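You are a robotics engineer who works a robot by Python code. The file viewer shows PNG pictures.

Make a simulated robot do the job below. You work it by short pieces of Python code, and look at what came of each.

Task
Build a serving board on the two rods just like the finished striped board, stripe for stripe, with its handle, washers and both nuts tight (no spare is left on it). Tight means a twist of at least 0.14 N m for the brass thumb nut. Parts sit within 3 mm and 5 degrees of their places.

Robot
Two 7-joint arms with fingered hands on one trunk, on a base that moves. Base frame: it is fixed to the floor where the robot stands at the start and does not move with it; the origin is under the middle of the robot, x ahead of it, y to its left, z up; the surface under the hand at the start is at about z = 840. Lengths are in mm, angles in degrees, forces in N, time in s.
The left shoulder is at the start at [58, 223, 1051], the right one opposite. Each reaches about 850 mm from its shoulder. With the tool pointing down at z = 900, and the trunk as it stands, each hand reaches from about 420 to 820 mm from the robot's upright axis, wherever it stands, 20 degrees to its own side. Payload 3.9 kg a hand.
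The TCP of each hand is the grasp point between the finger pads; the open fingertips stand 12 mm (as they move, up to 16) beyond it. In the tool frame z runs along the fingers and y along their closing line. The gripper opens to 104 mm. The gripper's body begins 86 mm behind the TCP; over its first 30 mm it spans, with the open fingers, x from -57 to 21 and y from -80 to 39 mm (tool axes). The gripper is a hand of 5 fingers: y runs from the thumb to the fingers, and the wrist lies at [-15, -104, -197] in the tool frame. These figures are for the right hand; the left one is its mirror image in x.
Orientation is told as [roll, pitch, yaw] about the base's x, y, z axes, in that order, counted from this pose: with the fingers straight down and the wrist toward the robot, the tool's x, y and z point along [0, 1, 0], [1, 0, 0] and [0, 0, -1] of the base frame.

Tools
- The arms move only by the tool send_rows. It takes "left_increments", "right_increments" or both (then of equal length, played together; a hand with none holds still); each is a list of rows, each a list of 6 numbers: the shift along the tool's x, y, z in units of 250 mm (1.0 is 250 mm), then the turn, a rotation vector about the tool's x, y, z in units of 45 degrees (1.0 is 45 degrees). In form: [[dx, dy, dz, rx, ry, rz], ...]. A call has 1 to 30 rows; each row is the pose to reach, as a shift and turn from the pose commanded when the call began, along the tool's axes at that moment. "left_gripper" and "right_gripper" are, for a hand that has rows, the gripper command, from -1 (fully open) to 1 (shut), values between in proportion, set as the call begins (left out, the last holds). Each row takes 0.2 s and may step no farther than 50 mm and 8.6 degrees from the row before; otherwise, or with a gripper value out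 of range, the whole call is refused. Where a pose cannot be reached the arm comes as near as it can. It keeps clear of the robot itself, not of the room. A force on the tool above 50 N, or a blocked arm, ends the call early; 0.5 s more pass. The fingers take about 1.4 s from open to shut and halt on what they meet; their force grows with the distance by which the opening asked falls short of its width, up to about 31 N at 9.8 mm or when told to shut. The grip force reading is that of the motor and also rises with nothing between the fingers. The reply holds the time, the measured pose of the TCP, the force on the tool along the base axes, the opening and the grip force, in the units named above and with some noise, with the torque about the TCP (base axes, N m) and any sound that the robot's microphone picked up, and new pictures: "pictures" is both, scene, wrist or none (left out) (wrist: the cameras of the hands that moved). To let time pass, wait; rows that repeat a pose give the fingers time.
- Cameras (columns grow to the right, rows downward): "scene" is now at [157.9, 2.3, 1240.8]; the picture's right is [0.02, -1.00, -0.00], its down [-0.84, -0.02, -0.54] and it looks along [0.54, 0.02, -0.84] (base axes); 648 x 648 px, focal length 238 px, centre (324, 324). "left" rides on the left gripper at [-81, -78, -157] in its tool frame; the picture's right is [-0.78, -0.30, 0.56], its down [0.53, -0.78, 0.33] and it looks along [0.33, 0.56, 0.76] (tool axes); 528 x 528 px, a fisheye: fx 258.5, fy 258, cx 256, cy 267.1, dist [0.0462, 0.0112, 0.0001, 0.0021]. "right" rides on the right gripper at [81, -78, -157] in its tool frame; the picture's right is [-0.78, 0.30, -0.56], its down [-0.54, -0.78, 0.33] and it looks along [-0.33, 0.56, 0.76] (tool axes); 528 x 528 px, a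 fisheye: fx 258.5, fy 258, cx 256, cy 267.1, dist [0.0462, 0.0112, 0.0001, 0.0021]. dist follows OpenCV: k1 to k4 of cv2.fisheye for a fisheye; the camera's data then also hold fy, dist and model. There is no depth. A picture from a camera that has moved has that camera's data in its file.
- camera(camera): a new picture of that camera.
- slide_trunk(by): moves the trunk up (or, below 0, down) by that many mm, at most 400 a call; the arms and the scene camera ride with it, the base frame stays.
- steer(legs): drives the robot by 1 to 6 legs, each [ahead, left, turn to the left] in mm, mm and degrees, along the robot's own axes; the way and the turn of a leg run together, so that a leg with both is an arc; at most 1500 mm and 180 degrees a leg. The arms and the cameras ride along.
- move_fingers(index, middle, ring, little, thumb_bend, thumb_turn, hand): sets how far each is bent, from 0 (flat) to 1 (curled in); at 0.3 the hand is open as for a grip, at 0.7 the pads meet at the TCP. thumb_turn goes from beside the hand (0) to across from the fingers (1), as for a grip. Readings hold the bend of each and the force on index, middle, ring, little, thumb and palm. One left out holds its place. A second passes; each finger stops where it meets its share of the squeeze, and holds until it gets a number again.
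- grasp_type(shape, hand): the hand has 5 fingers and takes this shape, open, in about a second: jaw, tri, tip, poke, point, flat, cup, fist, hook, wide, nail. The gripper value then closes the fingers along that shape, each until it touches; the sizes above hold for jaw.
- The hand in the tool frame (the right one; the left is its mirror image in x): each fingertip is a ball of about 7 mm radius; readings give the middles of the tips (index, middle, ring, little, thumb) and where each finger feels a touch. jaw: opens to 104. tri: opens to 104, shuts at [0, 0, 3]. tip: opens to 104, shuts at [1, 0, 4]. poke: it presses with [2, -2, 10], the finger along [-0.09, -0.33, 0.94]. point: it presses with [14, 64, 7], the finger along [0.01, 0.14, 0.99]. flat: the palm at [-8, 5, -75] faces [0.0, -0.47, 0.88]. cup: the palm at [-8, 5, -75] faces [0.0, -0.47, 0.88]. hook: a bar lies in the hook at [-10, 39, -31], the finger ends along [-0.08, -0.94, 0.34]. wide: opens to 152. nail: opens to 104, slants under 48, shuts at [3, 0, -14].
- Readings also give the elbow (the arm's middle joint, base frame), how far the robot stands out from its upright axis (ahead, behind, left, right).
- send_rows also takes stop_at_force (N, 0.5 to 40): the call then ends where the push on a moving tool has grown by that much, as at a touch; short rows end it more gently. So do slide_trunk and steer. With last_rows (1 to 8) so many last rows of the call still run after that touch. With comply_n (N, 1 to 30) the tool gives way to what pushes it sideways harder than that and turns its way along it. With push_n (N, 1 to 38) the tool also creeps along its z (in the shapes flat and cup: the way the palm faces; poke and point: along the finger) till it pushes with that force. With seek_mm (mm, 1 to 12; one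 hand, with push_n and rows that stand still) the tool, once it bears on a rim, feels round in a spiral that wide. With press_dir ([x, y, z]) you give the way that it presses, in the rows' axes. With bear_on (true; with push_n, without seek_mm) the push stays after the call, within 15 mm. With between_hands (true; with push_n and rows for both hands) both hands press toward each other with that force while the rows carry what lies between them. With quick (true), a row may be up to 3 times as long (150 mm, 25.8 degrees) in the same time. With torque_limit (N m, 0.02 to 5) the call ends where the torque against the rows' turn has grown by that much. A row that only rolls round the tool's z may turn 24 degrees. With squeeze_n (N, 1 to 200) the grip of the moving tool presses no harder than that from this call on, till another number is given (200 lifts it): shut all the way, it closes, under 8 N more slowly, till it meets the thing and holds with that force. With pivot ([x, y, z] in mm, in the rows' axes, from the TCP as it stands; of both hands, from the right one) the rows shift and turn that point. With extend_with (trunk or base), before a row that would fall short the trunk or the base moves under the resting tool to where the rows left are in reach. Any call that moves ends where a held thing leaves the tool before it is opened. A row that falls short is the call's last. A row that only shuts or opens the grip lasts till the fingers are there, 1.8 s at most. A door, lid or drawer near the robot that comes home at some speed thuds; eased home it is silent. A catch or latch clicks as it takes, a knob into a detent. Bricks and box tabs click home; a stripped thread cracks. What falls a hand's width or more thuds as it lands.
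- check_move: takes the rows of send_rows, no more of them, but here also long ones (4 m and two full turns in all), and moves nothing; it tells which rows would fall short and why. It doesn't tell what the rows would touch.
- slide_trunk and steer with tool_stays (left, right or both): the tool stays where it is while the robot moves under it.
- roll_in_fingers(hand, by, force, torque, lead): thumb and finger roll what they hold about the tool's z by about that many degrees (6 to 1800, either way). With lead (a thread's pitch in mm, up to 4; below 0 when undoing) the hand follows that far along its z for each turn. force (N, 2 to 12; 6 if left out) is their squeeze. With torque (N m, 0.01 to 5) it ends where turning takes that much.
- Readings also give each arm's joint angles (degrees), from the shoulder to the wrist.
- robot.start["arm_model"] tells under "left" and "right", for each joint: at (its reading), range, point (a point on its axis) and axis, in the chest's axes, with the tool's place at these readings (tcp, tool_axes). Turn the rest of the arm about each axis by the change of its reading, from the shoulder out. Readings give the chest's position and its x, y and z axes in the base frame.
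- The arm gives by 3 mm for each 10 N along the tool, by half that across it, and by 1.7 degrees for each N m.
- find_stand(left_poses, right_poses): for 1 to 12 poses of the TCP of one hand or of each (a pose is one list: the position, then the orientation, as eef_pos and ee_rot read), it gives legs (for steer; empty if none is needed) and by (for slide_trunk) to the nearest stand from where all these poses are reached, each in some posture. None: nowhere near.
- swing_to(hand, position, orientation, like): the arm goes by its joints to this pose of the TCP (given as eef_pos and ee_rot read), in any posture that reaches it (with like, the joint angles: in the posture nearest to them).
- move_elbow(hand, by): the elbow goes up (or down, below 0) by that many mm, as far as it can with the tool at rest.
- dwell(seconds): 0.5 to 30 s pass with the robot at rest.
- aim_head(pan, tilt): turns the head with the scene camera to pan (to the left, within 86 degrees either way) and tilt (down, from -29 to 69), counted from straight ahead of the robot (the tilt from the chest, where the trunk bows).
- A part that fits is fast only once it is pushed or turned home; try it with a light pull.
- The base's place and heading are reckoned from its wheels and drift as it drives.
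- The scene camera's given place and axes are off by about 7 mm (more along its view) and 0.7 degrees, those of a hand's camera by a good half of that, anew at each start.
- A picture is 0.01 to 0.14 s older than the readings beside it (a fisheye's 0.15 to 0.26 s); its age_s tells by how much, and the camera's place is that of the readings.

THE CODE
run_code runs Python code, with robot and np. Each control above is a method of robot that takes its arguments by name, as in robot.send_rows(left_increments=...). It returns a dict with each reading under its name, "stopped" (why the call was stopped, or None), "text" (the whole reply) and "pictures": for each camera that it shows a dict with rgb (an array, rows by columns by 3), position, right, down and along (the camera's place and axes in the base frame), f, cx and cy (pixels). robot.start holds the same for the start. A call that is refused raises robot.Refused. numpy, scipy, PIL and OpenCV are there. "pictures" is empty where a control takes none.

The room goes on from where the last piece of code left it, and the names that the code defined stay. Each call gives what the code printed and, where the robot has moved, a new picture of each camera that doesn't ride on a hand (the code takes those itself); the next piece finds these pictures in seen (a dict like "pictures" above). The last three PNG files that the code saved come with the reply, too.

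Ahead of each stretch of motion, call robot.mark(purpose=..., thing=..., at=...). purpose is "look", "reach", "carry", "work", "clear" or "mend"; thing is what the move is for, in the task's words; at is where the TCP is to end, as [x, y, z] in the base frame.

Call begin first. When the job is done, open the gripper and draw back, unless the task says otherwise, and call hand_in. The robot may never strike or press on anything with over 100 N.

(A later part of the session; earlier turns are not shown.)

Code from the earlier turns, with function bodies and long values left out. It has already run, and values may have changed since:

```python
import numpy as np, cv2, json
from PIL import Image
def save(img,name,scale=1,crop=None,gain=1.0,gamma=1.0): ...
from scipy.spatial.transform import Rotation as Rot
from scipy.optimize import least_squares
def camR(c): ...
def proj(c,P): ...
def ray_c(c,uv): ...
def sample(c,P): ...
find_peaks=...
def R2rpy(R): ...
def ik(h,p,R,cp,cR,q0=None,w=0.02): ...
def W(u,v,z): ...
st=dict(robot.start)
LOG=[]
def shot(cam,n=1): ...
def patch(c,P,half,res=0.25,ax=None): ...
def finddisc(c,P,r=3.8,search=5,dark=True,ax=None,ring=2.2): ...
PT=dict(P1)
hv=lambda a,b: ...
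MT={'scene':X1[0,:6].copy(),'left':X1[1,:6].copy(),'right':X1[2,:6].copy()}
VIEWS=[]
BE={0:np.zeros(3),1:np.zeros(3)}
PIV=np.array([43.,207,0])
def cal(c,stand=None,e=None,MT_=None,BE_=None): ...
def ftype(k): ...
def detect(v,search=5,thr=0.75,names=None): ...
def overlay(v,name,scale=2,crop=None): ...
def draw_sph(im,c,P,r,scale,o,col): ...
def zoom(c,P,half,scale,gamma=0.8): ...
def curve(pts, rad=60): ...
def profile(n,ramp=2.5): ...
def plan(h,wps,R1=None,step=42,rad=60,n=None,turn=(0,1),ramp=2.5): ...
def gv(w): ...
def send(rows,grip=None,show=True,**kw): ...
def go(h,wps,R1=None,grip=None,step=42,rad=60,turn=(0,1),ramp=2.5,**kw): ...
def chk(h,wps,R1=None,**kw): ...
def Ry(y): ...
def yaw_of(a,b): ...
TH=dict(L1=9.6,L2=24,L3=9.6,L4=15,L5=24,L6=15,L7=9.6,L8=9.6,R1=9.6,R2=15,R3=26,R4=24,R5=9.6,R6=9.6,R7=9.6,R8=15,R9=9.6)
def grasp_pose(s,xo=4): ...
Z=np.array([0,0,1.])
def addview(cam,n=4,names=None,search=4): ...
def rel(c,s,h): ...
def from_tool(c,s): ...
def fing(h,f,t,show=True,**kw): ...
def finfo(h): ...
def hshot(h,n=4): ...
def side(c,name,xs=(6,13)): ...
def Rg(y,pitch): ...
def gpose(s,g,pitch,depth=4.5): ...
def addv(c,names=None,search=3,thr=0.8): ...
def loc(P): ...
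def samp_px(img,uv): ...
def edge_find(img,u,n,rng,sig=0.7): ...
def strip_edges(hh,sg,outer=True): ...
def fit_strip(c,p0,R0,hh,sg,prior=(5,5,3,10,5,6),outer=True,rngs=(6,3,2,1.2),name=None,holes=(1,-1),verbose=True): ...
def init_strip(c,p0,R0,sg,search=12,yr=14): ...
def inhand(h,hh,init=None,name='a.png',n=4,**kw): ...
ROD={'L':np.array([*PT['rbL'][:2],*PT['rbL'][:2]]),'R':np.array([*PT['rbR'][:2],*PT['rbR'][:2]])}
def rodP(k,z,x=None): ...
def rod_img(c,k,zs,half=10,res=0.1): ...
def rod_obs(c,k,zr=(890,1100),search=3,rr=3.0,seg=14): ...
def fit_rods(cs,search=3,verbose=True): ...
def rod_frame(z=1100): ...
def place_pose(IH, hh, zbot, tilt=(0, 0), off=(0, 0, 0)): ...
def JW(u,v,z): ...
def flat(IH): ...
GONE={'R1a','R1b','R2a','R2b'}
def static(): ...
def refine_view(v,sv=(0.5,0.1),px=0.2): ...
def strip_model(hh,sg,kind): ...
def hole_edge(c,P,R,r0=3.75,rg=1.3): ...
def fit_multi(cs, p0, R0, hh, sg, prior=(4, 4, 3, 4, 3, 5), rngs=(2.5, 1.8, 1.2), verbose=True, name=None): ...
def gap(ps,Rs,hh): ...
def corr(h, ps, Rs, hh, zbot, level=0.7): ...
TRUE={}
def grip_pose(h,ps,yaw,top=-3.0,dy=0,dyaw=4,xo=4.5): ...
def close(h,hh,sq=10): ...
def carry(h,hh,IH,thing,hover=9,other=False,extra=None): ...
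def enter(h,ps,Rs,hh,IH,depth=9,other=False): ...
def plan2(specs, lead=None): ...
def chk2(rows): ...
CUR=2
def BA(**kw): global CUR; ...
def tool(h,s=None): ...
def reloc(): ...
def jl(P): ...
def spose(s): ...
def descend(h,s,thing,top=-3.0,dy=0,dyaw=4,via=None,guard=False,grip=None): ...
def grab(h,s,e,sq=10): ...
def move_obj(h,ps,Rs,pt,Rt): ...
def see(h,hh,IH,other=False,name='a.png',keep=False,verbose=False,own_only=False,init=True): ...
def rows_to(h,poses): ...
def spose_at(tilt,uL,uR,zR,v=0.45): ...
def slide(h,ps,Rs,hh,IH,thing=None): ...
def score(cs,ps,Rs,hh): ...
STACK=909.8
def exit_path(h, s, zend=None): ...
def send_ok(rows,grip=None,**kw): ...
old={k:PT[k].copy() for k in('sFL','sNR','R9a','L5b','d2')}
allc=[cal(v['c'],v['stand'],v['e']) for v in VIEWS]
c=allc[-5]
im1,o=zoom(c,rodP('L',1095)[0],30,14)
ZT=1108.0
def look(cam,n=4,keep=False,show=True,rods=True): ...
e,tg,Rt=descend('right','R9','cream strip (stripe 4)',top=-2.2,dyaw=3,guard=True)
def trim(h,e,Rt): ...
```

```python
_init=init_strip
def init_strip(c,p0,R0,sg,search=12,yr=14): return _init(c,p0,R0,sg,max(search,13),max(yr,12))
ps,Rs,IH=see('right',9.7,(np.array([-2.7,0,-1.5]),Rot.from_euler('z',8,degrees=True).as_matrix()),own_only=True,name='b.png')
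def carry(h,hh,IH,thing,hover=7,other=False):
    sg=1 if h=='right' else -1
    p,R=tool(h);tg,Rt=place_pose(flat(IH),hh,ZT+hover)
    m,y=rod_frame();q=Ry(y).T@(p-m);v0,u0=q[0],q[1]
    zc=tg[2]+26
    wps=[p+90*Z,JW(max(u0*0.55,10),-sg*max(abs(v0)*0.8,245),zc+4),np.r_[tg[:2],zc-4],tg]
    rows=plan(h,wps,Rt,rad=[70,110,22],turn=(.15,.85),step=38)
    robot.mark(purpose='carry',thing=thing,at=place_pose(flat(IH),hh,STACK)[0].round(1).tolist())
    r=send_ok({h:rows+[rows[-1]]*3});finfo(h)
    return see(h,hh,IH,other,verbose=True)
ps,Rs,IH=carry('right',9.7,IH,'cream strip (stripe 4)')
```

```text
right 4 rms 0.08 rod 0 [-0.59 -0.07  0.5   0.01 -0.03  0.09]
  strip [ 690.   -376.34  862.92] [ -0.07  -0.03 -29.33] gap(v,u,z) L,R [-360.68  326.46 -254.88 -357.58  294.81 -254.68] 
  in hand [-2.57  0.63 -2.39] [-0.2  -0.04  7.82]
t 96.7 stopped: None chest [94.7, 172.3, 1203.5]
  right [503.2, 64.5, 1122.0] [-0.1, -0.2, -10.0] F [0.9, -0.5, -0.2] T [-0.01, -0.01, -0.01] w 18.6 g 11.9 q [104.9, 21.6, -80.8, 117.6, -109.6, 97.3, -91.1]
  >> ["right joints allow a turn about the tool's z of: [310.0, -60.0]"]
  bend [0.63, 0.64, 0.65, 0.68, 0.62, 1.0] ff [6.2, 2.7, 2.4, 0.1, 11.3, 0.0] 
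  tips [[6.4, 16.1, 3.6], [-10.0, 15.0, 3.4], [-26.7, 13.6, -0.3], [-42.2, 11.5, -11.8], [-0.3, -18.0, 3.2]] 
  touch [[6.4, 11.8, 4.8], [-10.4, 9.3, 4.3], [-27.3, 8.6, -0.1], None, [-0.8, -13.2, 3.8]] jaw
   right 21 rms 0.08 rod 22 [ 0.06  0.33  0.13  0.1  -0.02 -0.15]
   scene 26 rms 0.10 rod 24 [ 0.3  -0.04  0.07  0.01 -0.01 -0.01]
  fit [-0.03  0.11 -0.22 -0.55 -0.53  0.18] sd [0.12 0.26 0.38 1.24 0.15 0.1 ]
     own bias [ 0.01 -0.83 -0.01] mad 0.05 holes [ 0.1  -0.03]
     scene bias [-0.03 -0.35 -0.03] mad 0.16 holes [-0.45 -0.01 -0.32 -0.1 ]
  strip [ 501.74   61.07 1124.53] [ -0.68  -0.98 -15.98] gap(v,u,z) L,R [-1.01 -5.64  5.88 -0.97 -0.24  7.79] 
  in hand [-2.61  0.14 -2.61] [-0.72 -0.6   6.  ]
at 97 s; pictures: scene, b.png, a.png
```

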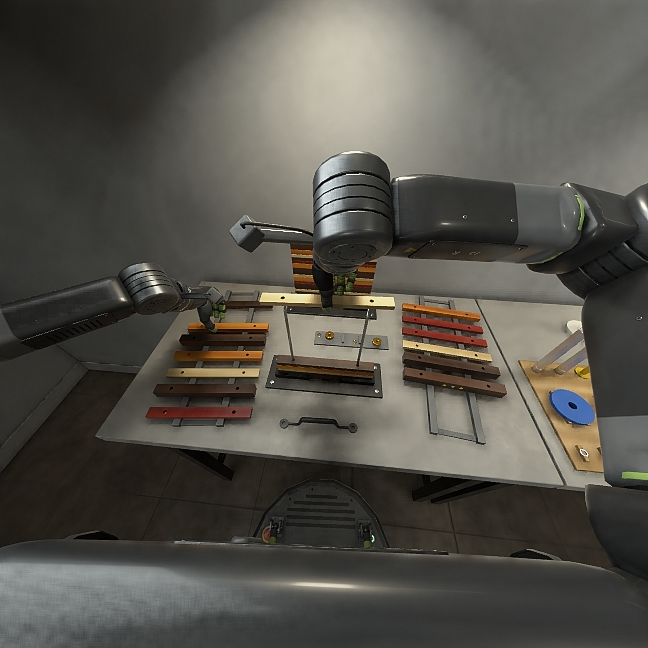

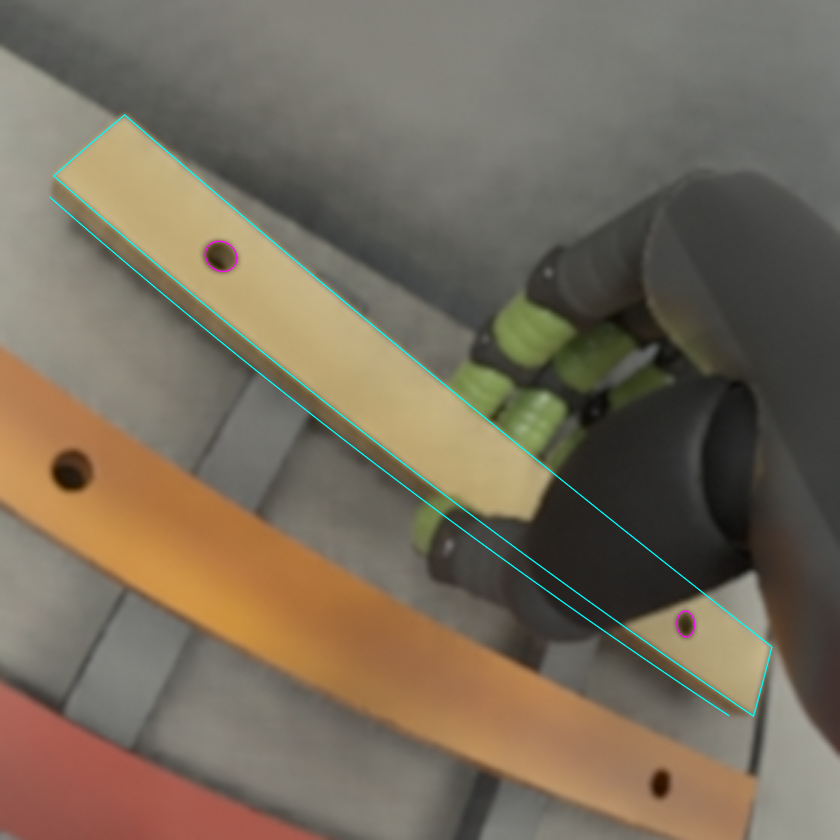

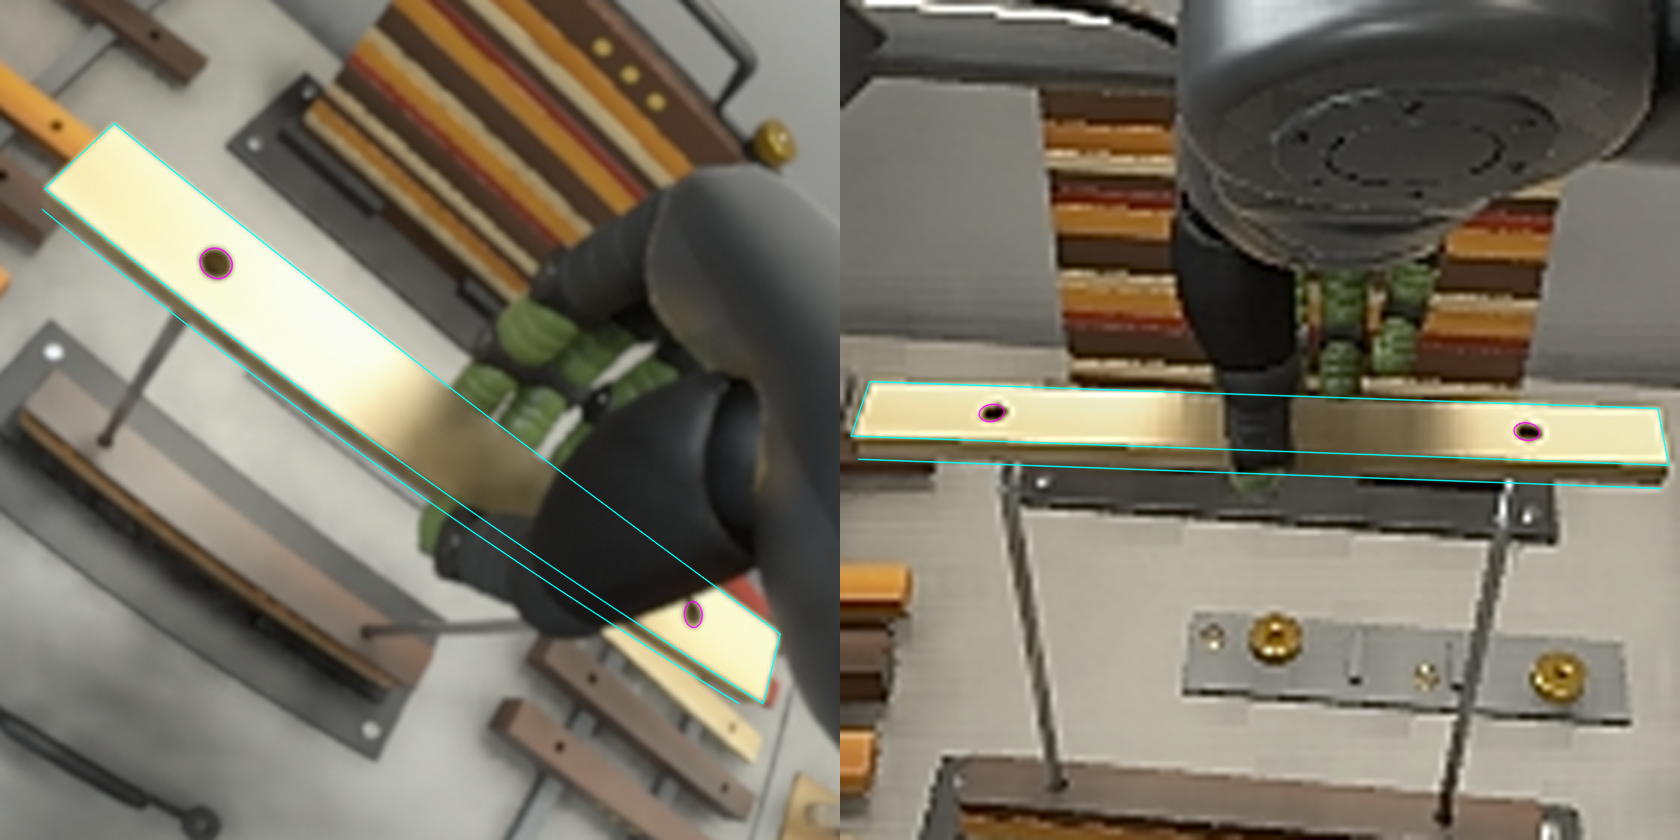

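```python
def align(h,ps,Rs,hh,IH,gapz=3):
    p1,R1_=corr(h,ps,Rs,hh,ZT+gapz,level=0.8)
    rows=plan(h,[p1],R1_,step=4,ramp=1);r=send({h:rows+[rows[-1]]*3},show=False)
    return see(h,hh,IH,init=False)
def err(ps,Rs,hh): return np.linalg.norm(gap(ps,Rs,hh)[:,:2],axis=1).max()
ps,Rs,IH=align('right',ps,Rs,9.7,IH)
```

```text
right 20 rms 0.10 rod 21 [ 0.51  0.74  0.1  -0.04  0.07 -0.11]
  strip [ 504.89   61.05 1120.61] [ -0.29  -1.24 -17.96] gap(v,u,z) L,R [ 0.05  0.16  2.51 -0.02  0.04  3.32] 
  in hand [-2.44  0.25 -2.45] [-1.17 -0.74  6.04]
at 98 s; pictures: scene, a.png
```

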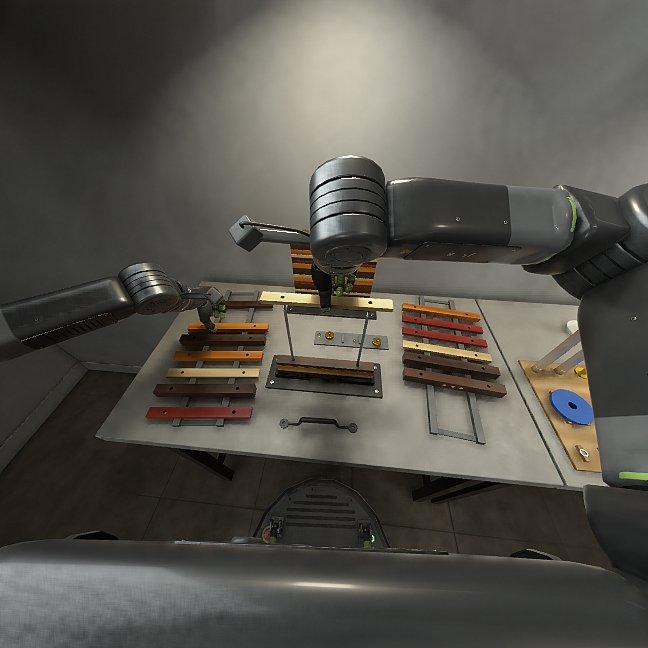

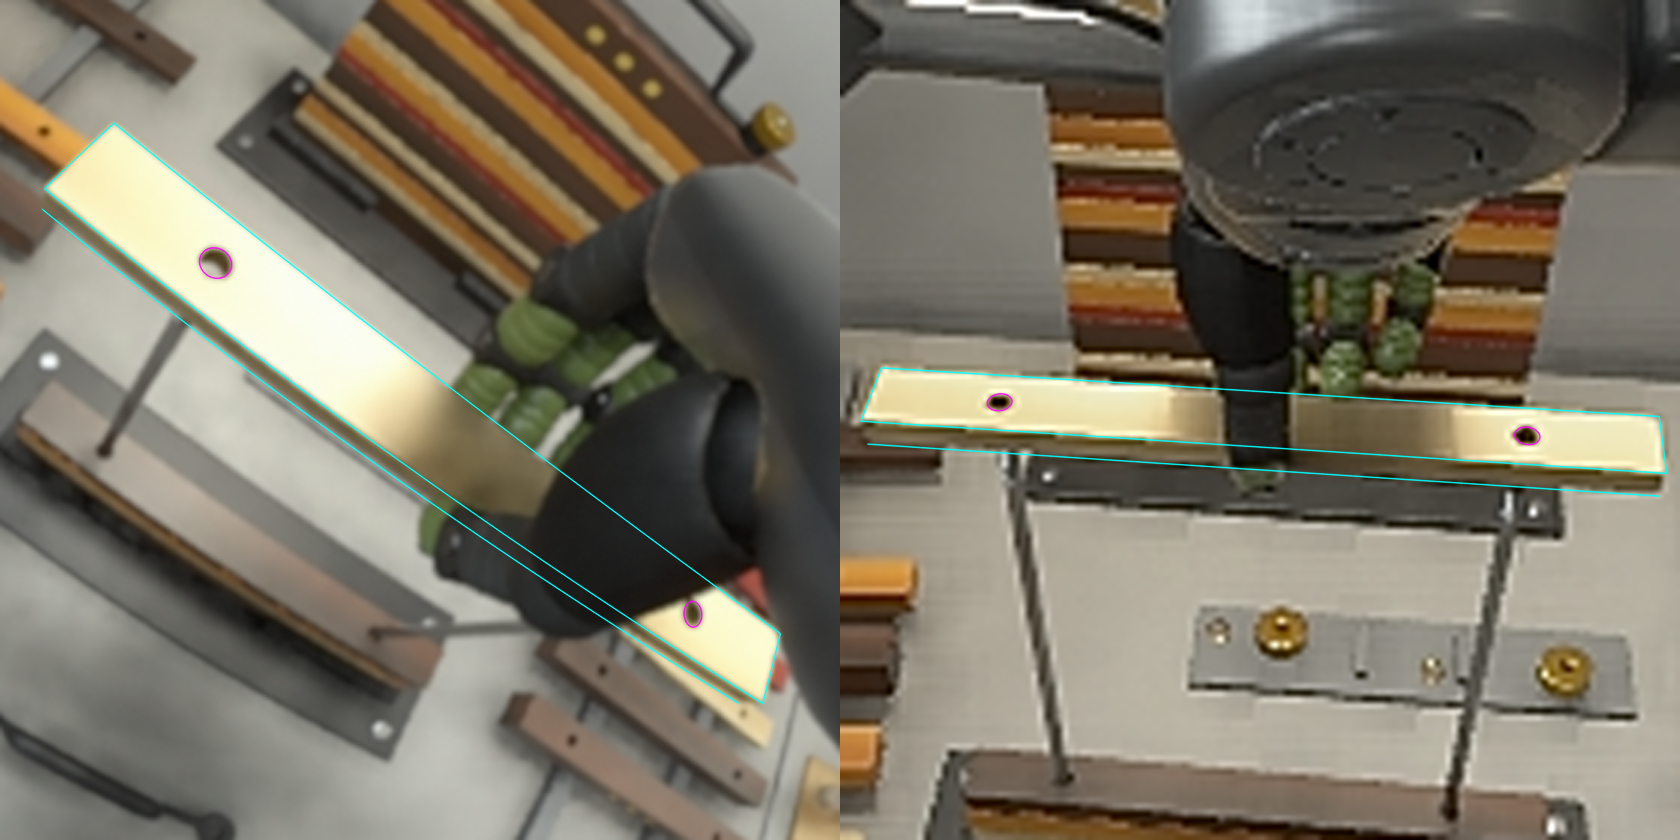

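```python
def enter(h,ps,Rs,hh,IH,depth=6):
    g=gap(ps,Rs,hh);p1,R1_=corr(h,ps,Rs,hh,ZT+max(1.5,g[:,2].mean()-1.5),level=0.5);p,R=tool(h);L=np.linalg.norm(p1-p)
    p2=p1.copy();p2[2]=p[2]-(g[:,2].mean()+depth)
    rows=rows_to(h,[(p1,R1_)]+[(p1+(p2-p1)*f,R1_) for f in np.linspace(0,1,int(np.ceil((p1[2]-p2[2])/4.5))+1)[1:]])
    r=send({h:rows+[rows[-1]]},stop_at_force=2.2)
    ps,Rs,IH2=see(h,hh,IH,init=False)
    dt=np.degrees(Rot.from_matrix(IH[1].T@IH2[1]).as_rotvec())[1];g=gap(ps,Rs,hh)
    ok=(not r['stopped']) and abs(dt)<1.3 and g[:,2].max()<-2;print('  ENTER ok' if ok else '  ENTER NOT OK','dtilt',round(dt,2))
    return ps,Rs,IH2,ok
def slide(h,ps,Rs,hh,IH):
    p,R=tool(h);zb=(ps+Rs[:,2]*hh)[2];zt_=ZT-6;dz=zb-STACK
    rows=[]
    if dz>16:
        n1=min(3,int((dz-7)//10));zs=list(10.*np.arange(1,n1+1));rest=dz-7-10*n1
        if rest>1:
            n=1
            while np.diff(np.r_[0,profile(n,1.6)]).max()*rest>22: n+=1
            zs+=list(10*n1+rest*profile(n,1.6))
        r=send({h:rows_to(h,[(p-z*Z,R) for z in zs])})
        if r['stopped'] or abs(st[h+'_wrist_force'][2])>3.5: print('CHECK');return None
        dz=7
    p,R=tool(h);r=go(h,[p-(dz+7)*Z],step=4,ramp=1,stop_at_force=2.5)
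    ps,Rs=seated(h,hh,IH);return ps,Rs
def seated(h,hh,IH):
    c=look(h,rods=False);p,R=tool(h);sg=1 if h=='right' else -1
    ps,Rs=fit_multi([(c,'own')],p+R@IH[0],R@IH[1],hh,sg,name='a.png',verbose=False,prior=(2,2,3,2.5,1,2))
    print('  seated top %.1f expected %.1f'%(ps[2],STACK+hh),R2rpy(Rs),'TCP z',p[2].round(1),'in hand',R.T@(ps-p));return ps,Rs
ps,Rs,IH,ok=enter('right',ps,Rs,9.7,IH)
if ok: res_=slide('right',ps,Rs,9.7,IH)
```

```text
t 98.9 stopped: None chest [94.6, 172.2, 1203.5]
  right [505.7, 64.1, 1108.4] [0.8, 0.4, -11.8] F [-0.1, 0.4, -0.7] T [0.01, 0.0, 0.0] w 18.6 g 12.5 q [103.4, 21.5, -81.8, 117.5, -110.8, 96.9, -88.8]
  >> ["right joints allow a turn about the tool's z of: [300.0, -60.0]"]
   right 20 rms 0.08 rod 21 [ 0.63  0.04 -0.2  -0.05 -0.1  -0.09]
  strip [ 504.04   60.89 1111.51] [  0.08  -1.66 -18.09] gap(v,u,z) L,R [-0.3  -0.37 -6.07 -0.37 -0.81 -6.3 ] 
  in hand [-2.2   0.27 -2.84] [-2.23 -0.79  6.18]
  ENTER ok dtilt 0.0
t 101.8 stopped: None chest [94.7, 172.2, 1203.5]
  right [507.9, 64.3, 923.3] [0.8, 0.4, -11.8] F [0.2, -0.1, -0.1] T [-0.02, 0.01, 0.01] w 18.0 g 12.3 q [85.6, 21.1, -100.3, 118.6, -137.2, 86.3, -79.6]
  >> ["right joints allow a turn about the tool's z of: [280.0, -70.0]"]
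t 103.2 stopped: stopped in row 4 (right hand): the force on the tool changed by as much as was asked; the commanded pose now lies on the row's line, as far along as the tool got chest [94.6, 172.3, 1203.5]
  right [508.4, 64.2, 916.9] [0.8, 0.4, -11.8] F [-0.1, -0.4, 0.8] T [-0.02, -0.03, 0.03] w 17.8 g 11.5 q [85.1, 21.0, -100.8, 118.3, -137.9, 86.0, -79.4]
  >> ["right joints allow a turn about the tool's z of: [280.0, -70.0]", "stopped in row 4 (right hand): the force on the tool changed by as much as was asked; the commanded pose now lies on the row's line, as far along as the tool got"]
   right 13 rms 0.14 rod 0 [-0.01  1.02 -0.06  0.04  0.   -0.04]
  seated top 919.1 expected 919.5 [ -0.22  -0.38 -18.33] TCP z 916.6 in hand [-2.34  0.33 -2.54]
at 103 s; pictures: scene, a.png
```

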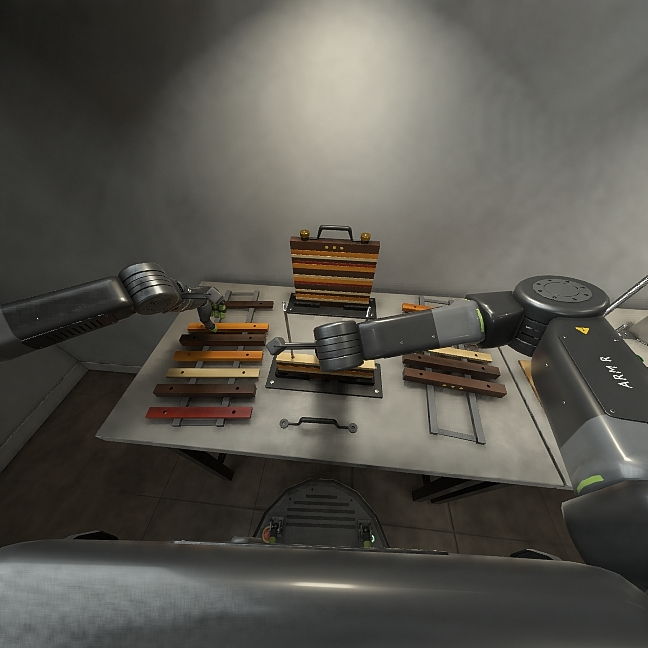

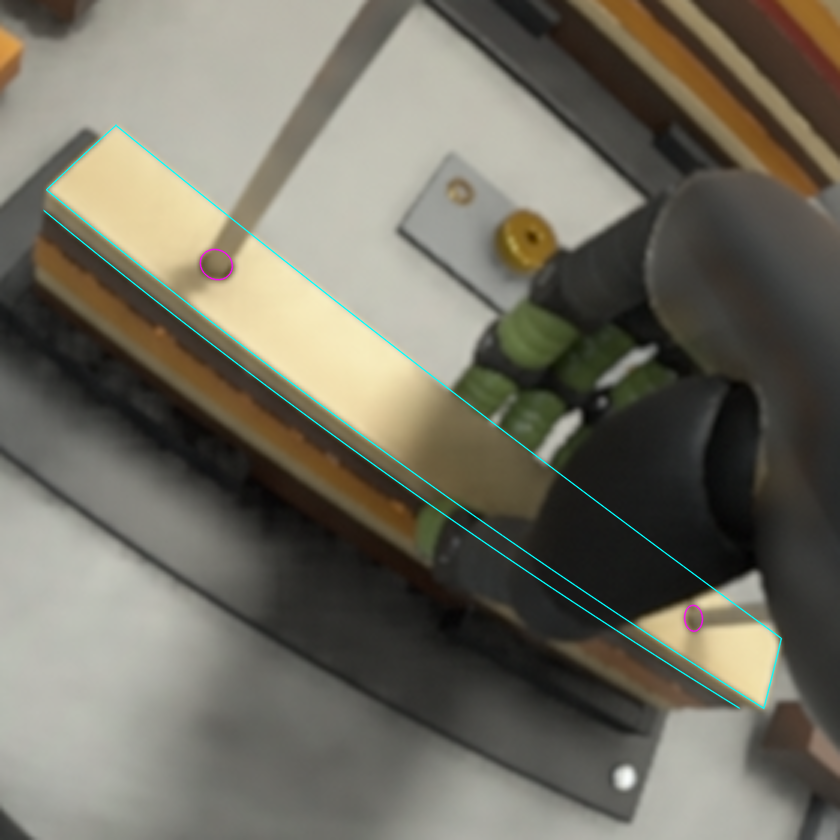

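```python
STACK=919.3
allc=[cal(v['c'],v['stand'],v['e']) for v in VIEWS]
def face(c,pc,Rr,z0,z1,xr=(-100,100)):
    xs=np.linspace(*xr,30);zs=np.linspace(z0,z1,5)
    G=pc*[1,1,0]-12*Rr[:,1]+xs[None,:,None]*Rr[:,0]+zs[:,None,None]*Z
    return np.median(sample(c,G).reshape(-1,3),0)
mm=(PT['mnL']+PT['mnR'])/2;Rm=Ry(yaw_of(PT['mnL'],PT['mnR']))
b=[876.3]
for t in (9.5,15.2,9.5,9.5,23,9.5,15.2,9.5,23,15.2,9.5,9.5,9.5,15.2,25): b.append(b[-1]+t)
print(b)
for vi in (0,1,3):
    c=allc[vi];print(c['cam'])
    for i in (3,5,9,12,15,6,11):
        q=face(c,mm,Rm,b[i-1]+(b[i]-b[i-1])*.35,b[i-1]+(b[i]-b[i-1])*.65,(20,100));print('  model',i,q,(q[0]/q[1]).round(2),(q[2]/q[1]).round(2))
    for s in ('L2','L5','R4','R3','L7','L8','L1','R6','R7'):
        pc,y_=spose(s);q=face(c,pc,Ry(y_),pc[2]-TH[s]*.5,pc[2]-TH[s]*.3,(-100,-30) if s[0]=='L' else (40,100));print('  ',s,q,(q[0]/q[1]).round(2),(q[2]/q[1]).round(2))
c=allc[27];ss=np.arange(125,-125,-0.25);zz=np.arange(1130,850,-0.25)
G=mm*[1,1,0]-12*Rm[:,1]+ss[None,:,None]*Rm[:,0]+zz[:,None,None]*Z
im=sample(c,G);save(im,'a.png',gamma=0.7)
prof=im[:,150:400].mean(1); g=np.linalg.norm(np.gradient(cv2.GaussianBlur(prof[:,None,:],(1,9),2)[:,0],axis=0),axis=1)
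pk,_=find_peaks(g,height=0.6,distance=24); print(zz[pk],-np.diff(zz[pk]))
```

```text
[876.3, 885.8, 901.0, 910.5, 920.0, 943.0, 952.5, 967.7, 977.2, 1000.2, 1015.4000000000001, 1024.9, 1034.4, 1043.9, 1059.1000000000001, 1084.1000000000001]
scene
  model 3 [37.01 20.61  9.2 ] 1.8 0.45
  model 5 [40.46 27.75 18.94] 1.46 0.68
  model 9 [45.91 31.54 21.82] 1.46 0.69
  model 12 [47.62 31.74 21.85] 1.5 0.69
  model 15 [52.57 34.58 23.26] 1.52 0.67
  model 6 [86.11 30.59 20.03] 2.82 0.65
  model 11 [78.02 25.58 15.24] 3.05 0.6
   L2 [32.31 21.65 16.02] 1.49 0.74
   L5 [37.29 21.52 12.24] 1.73 0.57
   R4 [27.84 18.52 12.91] 1.5 0.7
   R3 [35.04 20.48 11.74] 1.71 0.57
   L7 [42.54 26.8  17.18] 1.59 0.64
   L8 [20.43 11.71  5.19] 1.75 0.44
   L1 [51.28 15.95 10.17] 3.22 0.64
   R6 [54.31 19.68 11.26] 2.76 0.57
   R7 [49.18 14.24  8.8 ] 3.45 0.62
left
  model 3 [45.9  25.34  9.74] 1.81 0.38
  model 5 [46.99 31.91 22.24] 1.47 0.7
  model 9 [53.56 37.   26.57] 1.45 0.72
  model 12 [58.23 36.39 25.07] 1.6 0.69
  model 15 [61.29 41.61 29.57] 1.47 0.71
  model 6 [95.89 37.28 25.5 ] 2.57 0.68
  model 11 [93.61 33.03 16.99] 2.83 0.51
   L2 [51.65 39.64 33.75] 1.3 0.85
   L5 [45.82 26.41 14.65] 1.73 0.55
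code76:17: RuntimeWarning: invalid value encountered in scalar divide
  pc,y_=spose(s);q=face(c,pc,Ry(y_),pc[2]-TH[s]*.5,pc[2]-TH[s]*.3,(-100,-30) if s[0]=='L' else (40,100));print('  ',s,q,(q[0]/q[1]).round(2),(q[2]/q[1]).round(2))
   R4 [0. 0. 0.] nan nan
   R3 [0. 0. 0.] nan nan
   L7 [47.94 31.73 22.  ] 1.51 0.69
   L8 [29.25 19.15 11.85] 1.53 0.62
   L1 [98.66 58.66 53.37] 1.68 0.91
   R6 [70.72 29.73 21.16] 2.38 0.71
   R7 [60.55 23.1  17.37] 2.62 0.75
scene
  model 3 [34.12 11.7  -0.99] 2.92 -0.08
  model 5 [40.57 27.58 17.45] 1.47 0.63
  model 9 [47.04 32.12 21.66] 1.46 0.67
  model 12 [48.7  24.61 12.91] 1.98 0.52
  model 15 [52.42 34.34 22.14] 1.53 0.64
  model 6 [80.23 31.51 18.13] 2.55 0.58
  model 11 [73.52 18.84  1.97] 3.9 0.1
   L2 [29.92 19.68 14.2 ] 1.52 0.72
   L5 [35.69 20.1  10.68] 1.78 0.53
   R4 [26.52 18.24 13.04] 1.45 0.72
   R3 [36.51 20.77 11.55] 1.76 0.56
   L7 [34.45 22.04 12.82] 1.56 0.58
   L8 [15.37  6.58  0.08] 2.34 0.01
   L1 [53.06 16.12 10.18] 3.29 0.63
   R6 [48.57  9.94  1.53] 4.89 0.15
   R7 [38.09  2.92 -1.79] 13.04 -0.61
[1123.75 1116.5  1106.5  1092.5  1085.   1060.5  1045.75 1036.   1026.   1016.75 1001.    978.25  967.5   953.25  943.25  921.5   911.25  901.75  886.75
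  876.25  866.5   860.5 ] [ 7.25 10.   14.    7.5  24.5  14.75  9.75 10.    9.25 15.75 22.75 10.75 14.25 10.   21.75 10.25  9.5  15.   10.5   9.75  6.  ]
at 103 s; pictures: a.png
```

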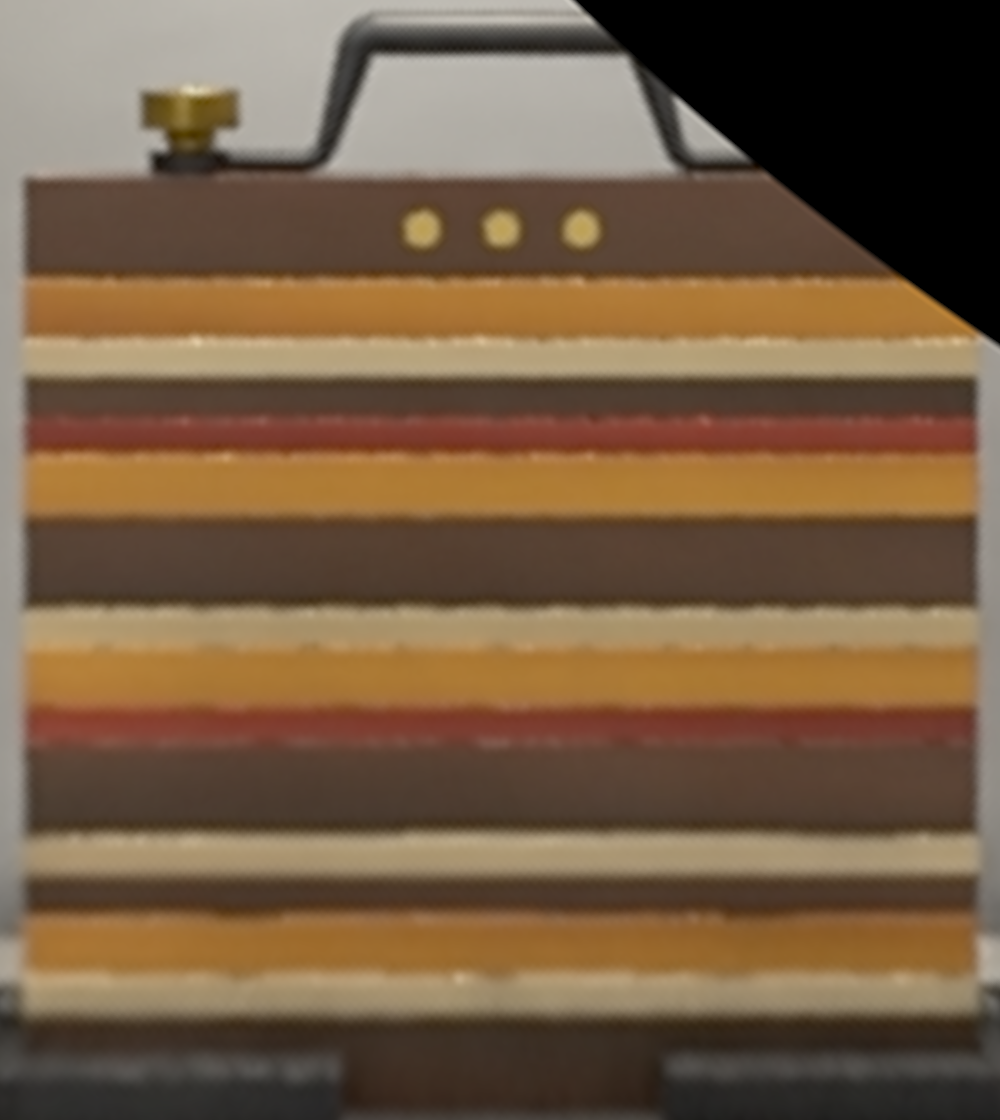

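```python
def exit_cands(h,tg,Rt):
    sg=1 if h=='right' else -1;p,R=tool(h);C=[]
    zc=p[2]+24
    if p[2]<1040:
        for ub in (-76,-70):
            for dzz in (6,0):
                C.append(dict(wps=[p+22*Z,JW(ub,-sg*8,zc+dzz),JW(ub,-sg*122,zc+dzz-8),JW(-15,-sg*215,max(zc-8,tg[2]+20)),tg+25*Z,tg],R1=Rt,rad=[16,35,25,70,25],turn=(.25,.9),step=38))
    C.append(dict(wps=[np.r_[p[:2],1146],JW(15,-sg*200,1140),tg+60*Z,tg],R1=Rt,rad=[22,90,55],turn=(.3,.9),step=42))
    return C
def handover(hx,tgx,Rtx,ho=None,speco=None,grip=32,still=3,gripo=None):
    for i,sp in enumerate(exit_cands(hx,tgx,Rtx)):
        specs={hx:sp}
        if ho: specs[ho]=speco
        rows=plan2(specs,lead={hx:1});rows={h:r+[r[-1]]*still for h,r in rows.items()}
        if len(rows[hx])>30: continue
        t=chk2(rows)
        if t.startswith('every'):
            print('exit path',i,len(rows[hx]));g={hx:gv(grip)}
            if gripo is not None: g[ho]=gv(gripo)
            return send(rows,g)
    raise RuntimeError(t[:300])
def pre(h,s,top,above,dy=0,dyaw=6):
    ps,y=spose(s);tg,Rt=grip_pose(h,ps,y,top,dy,dyaw);return tg+above*Z,Rt
def to_pre(h,s,top,above=22,**k):
    tg,Rt=pre(h,s,top,above,**k);return dict(wps=[tg+15*Z,tg],R1=Rt,rad=12,turn=(0,.7))
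look('left',show=False)
tgL,RtL=pre('left','L5',-6.5,0)
robot.mark(purpose='reach',thing='thick dark strip (stripe 5)',at=tgL.round(1).tolist())
r=handover('right',*pre('right','R6',-2.2,55),'left',to_pre('left','L5',-6.5,0),grip=30,still=3)
finfo('left');look('left');p,R=tool('left');e=RtL.T@(p-tgL);print(e)
if abs(e[2])<2.5 and abs(e[1])<3 and abs(st['left_wrist_force'][2])<1.8: ps,Rs,IH=grab('left','L5',e,sq=14)
```

```text
exit path 1 20
t 105.5 stopped: None chest [94.9, 172.3, 1202.1]
  right [401.0, -25.4, 933.9] [0.4, 0.3, -13.0] F [-0.7, -0.1, -1.1] T [-0.05, 0.01, -0.01] w 29.3 g 0.1 q [87.2, 42.0, -104.9, 144.0, -142.0, 90.4, -75.5]
  left [669.5, 320.3, 909.1] [-0.2, 0.2, -17.5] F [0.2, 0.1, -0.2] T [0.0, -0.01, 0.02] w 30.7 g 0.0 q [77.7, 64.1, -90.7, 109.1, 50.4, -54.8, 54.6]
  >> ['right hand out of reach, approached as far as the arm can: row 8 (row 8: joint 4 at its end (1 is at the shoulder); short by 38.0 mm and 1.0 degrees)', "left joints allow a turn about the tool's z of: [190.0, -140.0]", "right joints allow a turn about the tool's z of: [280.0, 0.0]"]
  bend [0.58, 0.58, 0.57, 0.58, 0.59, 1.0] ff [0.1, 0.0, 0.1, 0.1, 0.1, 0.1] 
  tips [[-5.9, 22.7, 4.0], [11.7, 22.8, 3.7], [26.5, 23.5, 0.3], [42.3, 24.6, -12.2], [-0.6, -23.7, 3.0]] 
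  touch None jaw
   left 8 rms 0.16 rod 0 [-0.55  0.69 -0.21  0.02 -0.02  0.17]
[  0.62   0.71 -38.59]
at 105 s; pictures: scene
```

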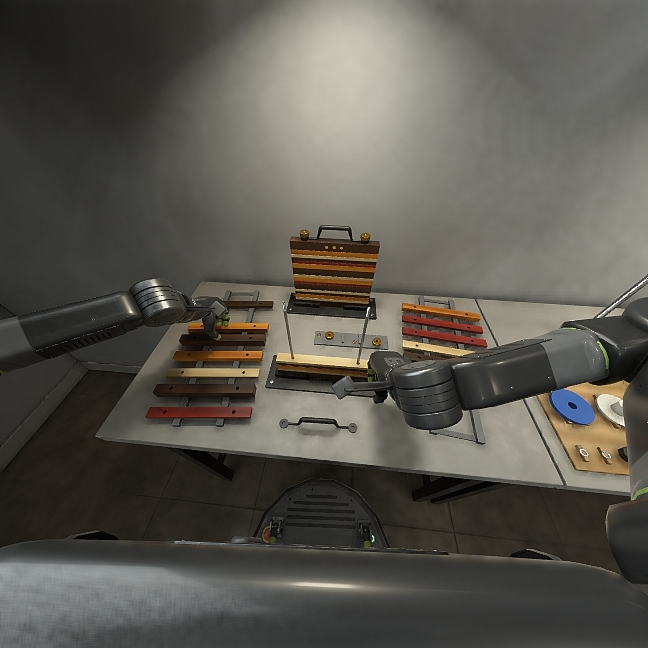

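```python
def j4max(h,rows):
    cp=np.array(st['chest position']);cR=np.array(st['chest axes']).T;p0,R0=tool(h,st);q=np.array(st[h+'_joint angles']);out=[]
    for r in rows:
        r=np.array(r);q,e=ik(h,p0+R0@r[:3]*250,R0@Rot.from_rotvec(np.radians(r[3:]*45)).as_matrix(),cp,cR,q);out.append(round(q[3]+(e>1)*e,1))
    return out
tgR,RtR=pre('right','R6',-2.2,55);p,R=tool('right');print(jl(p))
rows=plan2({'right':dict(wps=[JW(-62,-140,925),JW(0,-205,925),tgR+12*Z,tgR],R1=RtR,rad=[12,50,12],turn=(.1,.9),step=34),'left':to_pre('left','L5',-6.5,0)})
rows={h:r+[r[-1]]*3 for h,r in rows.items()};print(j4max('right',rows['right']))
r=send_ok(rows)
finfo('left');look('left');p,R=tool('left');e=RtL.T@(p-tgL);print(e)
if abs(e[2])<2.5 and abs(e[1])<3 and abs(st['left_wrist_force'][2])<1.8: ps,Rs,IH=grab('left','L5',e,sq=14)
```

```text
[ -73.65 -114.99  933.9 ]
[np.float64(143.9), np.float64(143.0), np.float64(140.1), np.float64(136.5), np.float64(132.2), np.float64(127.3), np.float64(122.0), np.float64(116.2), np.float64(110.0), np.float64(103.4), np.float64(98.4), np.float64(97.3), np.float64(97.3), np.float64(97.3), np.float64(97.3)]
t 109.0 stopped: None chest [94.2, 170.8, 1205.9]
  right [553.1, -304.5, 912.9] [0.3, 0.4, -18.1] F [0.4, 0.7, -0.6] T [0.01, 0.03, 0.0] w 29.3 g 0.0 q [90.6, 62.3, -106.1, 96.9, -122.5, 47.5, -125.8]
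  left [668.1, 320.0, 871.6] [0.4, -0.1, -18.6] F [0.4, 0.3, 0.5] T [0.0, 0.0, 0.01] w 30.7 g 0.0 q [72.6, 62.5, -91.8, 106.6, 44.5, -50.4, 56.8]
  >> ["left joints allow a turn about the tool's z of: [190.0, -140.0]", "right joints allow a turn about the tool's z of: [160.0, -20.0]"]
  bend [0.58, 0.58, 0.57, 0.58, 0.59, 1.0] ff [0.1, 0.1, 0.1, 0.0, 0.0, 0.1] 
  tips [[-5.9, 22.7, 4.0], [11.7, 22.8, 3.7], [26.5, 23.5, 0.3], [42.3, 24.6, -12.2], [-0.6, -23.7, 3.0]] 
  touch None jaw
   left 9 rms 0.16 rod 0 [ 0.85 -0.27  0.23  0.02  0.01  0.08]
[-1.66  0.02 -0.22]
t 110.2 stopped: None chest [94.1, 170.8, 1205.9]
  left [667.9, 320.0, 871.7] [0.4, -0.1, -18.6] F [-0.4, 0.2, -0.2] T [0.01, -0.04, 0.0] w 17.6 g 14.1 q [72.6, 62.5, -91.8, 106.6, 44.5, -50.4, 56.8]
  >> ["left joints allow a turn about the tool's z of: [190.0, -140.0]"]
  bend [0.61, 0.63, 0.65, 0.67, 0.64, 1.0] ff [8.6, 2.7, 2.2, 0.0, 13.5, 0.0] 
  tips [[-6.1, 17.9, 3.9], [11.8, 16.2, 4.0], [26.6, 13.4, 1.0], [41.3, 13.2, -12.3], [-1.2, -16.0, 3.2]] 
  touch [[-7.7, 14.1, 4.8], [11.4, 11.2, 4.2], [26.6, 9.3, 0.8], None, [0.0, -11.4, 3.0]] jaw
   left 7 rms 0.14 rod 0 [ 0.68 -0.45  0.49  0.02  0.01  0.09]
  strip [669.2  323.99 877.23] [  0.04  -0.39 -10.12] gap(v,u,z) L,R [ 300.14   64.6  -254.72  301.56   86.31 -254.83] 
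  in hand [ 6.11 -0.41 -6.07] [-0.27 -0.36 -8.72]
at 110 s; pictures: scene, a.png
```

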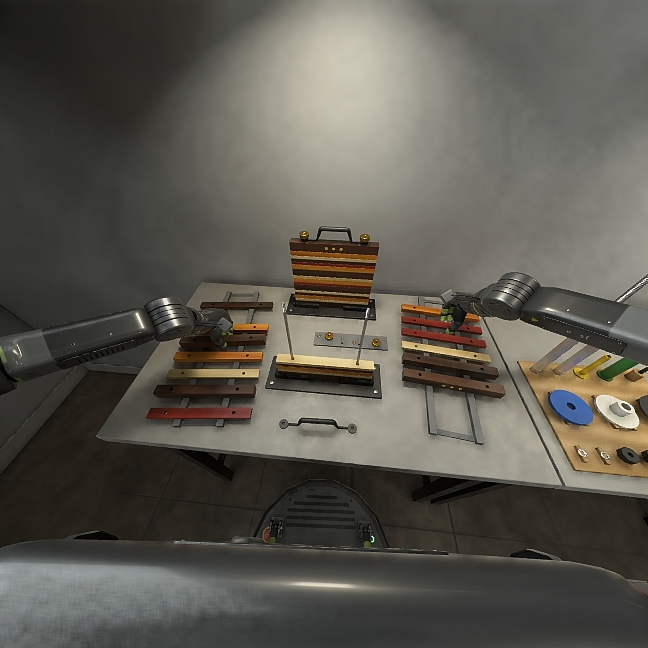

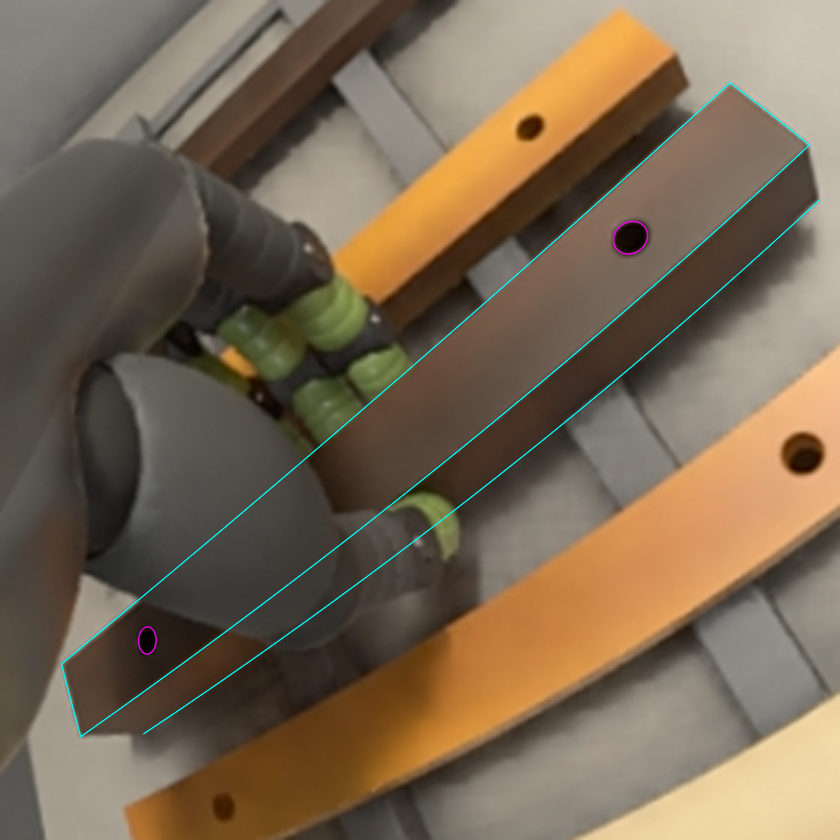

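```python
import inspect
for k,v in PT.items(): print(k,np.round(v,1),np.round(jl(v),1),'GONE' if k in GONE else '')
print(TH,STACK)
print({k:(v if k!='text' and k!='pictures' else '') for k,v in st.items()})
```

```text
L1b [448.8 290.9 863. ] [-124.2  201.5  863. ] 
L2b [499.7 279.7 877.6] [-72.4 206.5 877.6] 
L3a [585.3 424.6 862.5] [-35.5 370.8 862.5] 
L3b [550.6 268.4 862.5] [-20.5 211.4 862.5] 
L4a [636.4 413.3 868.4] [ 16.6 375.7 868.4] 
L4b [601.3 257.2 868.4] [ 31.3 216.3 868.4] 
L5b [652.  245.9 877.3] [ 82.9 221.2 877.3] GONE
L6b [702.8 234.6 868.4] [134.8 226.1 868.4] 
L7a [840.  368.  864.3] [224.2 395.2 864.3] 
L7b [804.4 211.9 864.3] [238.4 235.8 864.3] 
L8a [889.6 356.8 864.5] [274.9 399.8 864.5] GONE
L8b [854.7 200.7 864.5] [289.7 240.6 864.5] GONE
R1a [ 343.4 -131.1  862.8] [ -94.6 -232.4  862.8] GONE
R1b [ 277.  -276.6  862.8] [-113.1 -391.3  862.8] GONE
R2a [ 390.8 -152.6  868.7] [ -43.  -238.3  868.7] GONE
R2b [ 324.2 -298.1  868.8] [ -61.5 -397.2  868.8] GONE
R3a [ 438.  -174.1  879.8] [   8.6 -244.3  879.8] 
R3b [ 371.5 -319.6  879.8] [  -9.9 -403.1  879.8] 
R4a [ 485.4 -195.7  877.7] [  60.3 -250.3  877.7] 
R4b [ 418.7 -341.1  877.7] [  41.7 -409.1  877.7] 
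R5a [ 532.8 -217.2  862.9] [ 112.  -256.1  862.9] 
R6a [ 579.9 -238.6  862.8] [ 163.5 -261.9  862.8] 
R7a [ 627.3 -260.2  862.6] [ 215.2 -267.9  862.6] 
R8a [ 674.8 -281.8  869. ] [ 267.1 -273.9  869. ] 
R9a [ 722.  -303.3  862.6] [ 318.6 -279.8  862.6] GONE
sFL [580.1 178.3 851.2] [ 35.3 134.8 851.2] 
sNL [513.7 200.1 851. ] [-34.5 135.1 851. ] 
sFR [497.1 -78.  851.2] [  35.3 -134.7  851.2] 
sNR [430.3 -56.5 851.7] [ -34.9 -134.7  851.7] 
rbL [529.5 136.9 877.8] [ -0.1  79.8 877.8] 
rbR [480.3 -15.4 876.7] [  0.  -80.3 876.7] 
hL [403.5 180.9 847.8] [-133.5   82.9  847.8] 
hR [359.1  27.6 847.6] [-128.6  -76.7  847.6] 
nL [626.8  19.  861.4] [128.8  -2.4 861.4] 
nR [ 573.8 -111.2  861.1] [ 118.4 -142.6  861.1] 
wL [642.7  47.7 848.9] [135.1  29.8 848.9] 
wR [593.9 -50.6 849.1] [118.9 -78.7 849.1] 
d1 [ 757.     0.2 1072.7] [ 258.5   19.7 1072.7] 
d2 [ 750.8  -18.9 1072.7] [ 258.5   -0.3 1072.7] 
d3 [ 744.5  -37.9 1072.7] [ 258.3  -20.3 1072.7] 
mNL [769.3 117.  851.2] [234.2 134.7 851.2] 
mNR [ 686.2 -139.4  851.6] [ 234.1 -134.9  851.6] 
mnL [ 786.    54.2 1108. ] [ 269.5   80.1 1108. ] 
mnR [ 736.3  -97.6 1107.9] [ 268.9  -79.7 1107.9] 
rtR [ 480.   -14.7 1107.1] [  -0.5  -79.7 1107.1] 
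mTL [ 788.8   93.8 1084.8] [ 259.9  118.6 1084.8] 
mTR [ 713.6 -132.5 1085.8] [ 258.  -119.9 1085.8] 
rtL [ 531.9  136.8 1105.8] [   2.2   80.5 1105.8] 
L1a [483.8 447.  862.9] [-138.9  360.8  862.9] 
L2a [534.5 435.9 877.6] [-87.3 365.8 877.6] 
L5a [686.9 402.  877.4] [ 68.1 380.5 877.4] GONE
L6a [737.5 390.7 868.4] [119.8 385.3 868.4] 
R5b [ 466.3 -362.6  862.9] [  93.5 -414.9  862.9] 
R6b [ 513.4 -384.2  862.8] [ 145.  -421.   862.8] 
R7b [ 560.7 -405.7  862.7] [ 196.6 -426.9  862.7] 
R8b [ 608.1 -427.2  868.9] [ 248.4 -432.8  868.9] 
R9b [ 655.6 -448.9  862.6] [ 300.3 -438.8  862.6] GONE
{'L1': 9.6, 'L2': 24, 'L3': 9.6, 'L4': 15, 'L5': 24, 'L6': 15, 'L7': 9.7, 'L8': 9.7, 'R1': 9.6, 'R2': 15, 'R3': 26, 'R4': 24, 'R5': 9.6, 'R6': 9.6, 'R7': 9.6, 'R8': 15, 'R9': 9.6} 919.3
{'stopped': None, 'text': '', 'time': 110.2, 'left_eef_pos': [667.9, 320.0, 871.7], 'left_ee_rot': [0.4, -0.1, -18.6], 'left_wrist_force': [-0.4, 0.2, -0.2], 'left_mean force': [-0.03, -0.11, 0.09], 'left_torque': [0.01, -0.04, 0.0], 'left_gripper_width': 17.6, 'left_gripper_force': 14.1, 'left_shape': 'jaw', 'left_bend': [0.61, 0.63, 0.65, 0.67, 0.64, 1.0], 'left_finger forces': [8.6, 2.7, 2.2, 0.0, 13.5, 0.0], 'left_fingertips': [[-6.1, 17.9, 3.9], [11.8, 16.2, 4.0], [26.6, 13.4, 1.0], [41.3, 13.2, -12.3], [-1.2, -16.0, 3.2]], 'left_touch': [[-7.7, 14.1, 4.8], [11.4, 11.2, 4.2], [26.6, 9.3, 0.8], None, [0.0, -11.4, 3.0]], 'left_joint angles': [72.6, 62.5, -91.8, 106.6, 44.5, -50.4, 56.8], 'left_elbow': [410.9, 611.5, 1152.6], 'right_eef_pos': [552.4, -303.7, 914.9], 'right_ee_rot': [0.2, 0.3, -17.9], 'right_wrist_force': [0.6, 0.2, -0.7], 'right_mean force': [-0.18, 0.1, -0.07], 'right_torque': [-0.02, -0.01, 0.0], 'right_gripper_width': 29.3, 'right_gripper_force': 0.0, 'right_shape': 'jaw', 'right_bend':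 [0.58, 0.59, 0.58, 0.58, 0.59, 1.0], 'right_finger forces': [0.0, 0.0, 0.0, 0.1, 0.0, 0.0], 'right_fingertips': [[6.4, 22.3, 3.7], [-11.0, 22.5, 3.1], [-26.9, 23.0, 0.0], [-41.3, 24.4, -12.1], [0.3, -22.7, 3.0]], 'right_joint angles': [90.7, 62.3, -106.1, 96.9, -122.5, 47.6, -125.8], 'right_elbow': [168.6, -369.9, 1200.0], "left joints allow a turn about the tool's z of": [190.0, -140.0], 'trunk travel left (down, up)': [-317.0, 74.0], 'robot x, y, heading': [115.8, 166.3, -14.4], 'stands out': [599.0, 355.0, 572.0, 576.0], 'chest position': [94.1, 170.8, 1205.9], 'chest axes': [[0.9686, -0.2478, -0.0208], [0.2478, 0.9688, 0.0001], [0.0201, -0.0053, 0.9998]], 'head pan, tilt': [1.4, 47.4]}
at 110 s; pictures: none, as the robot has not moved
```

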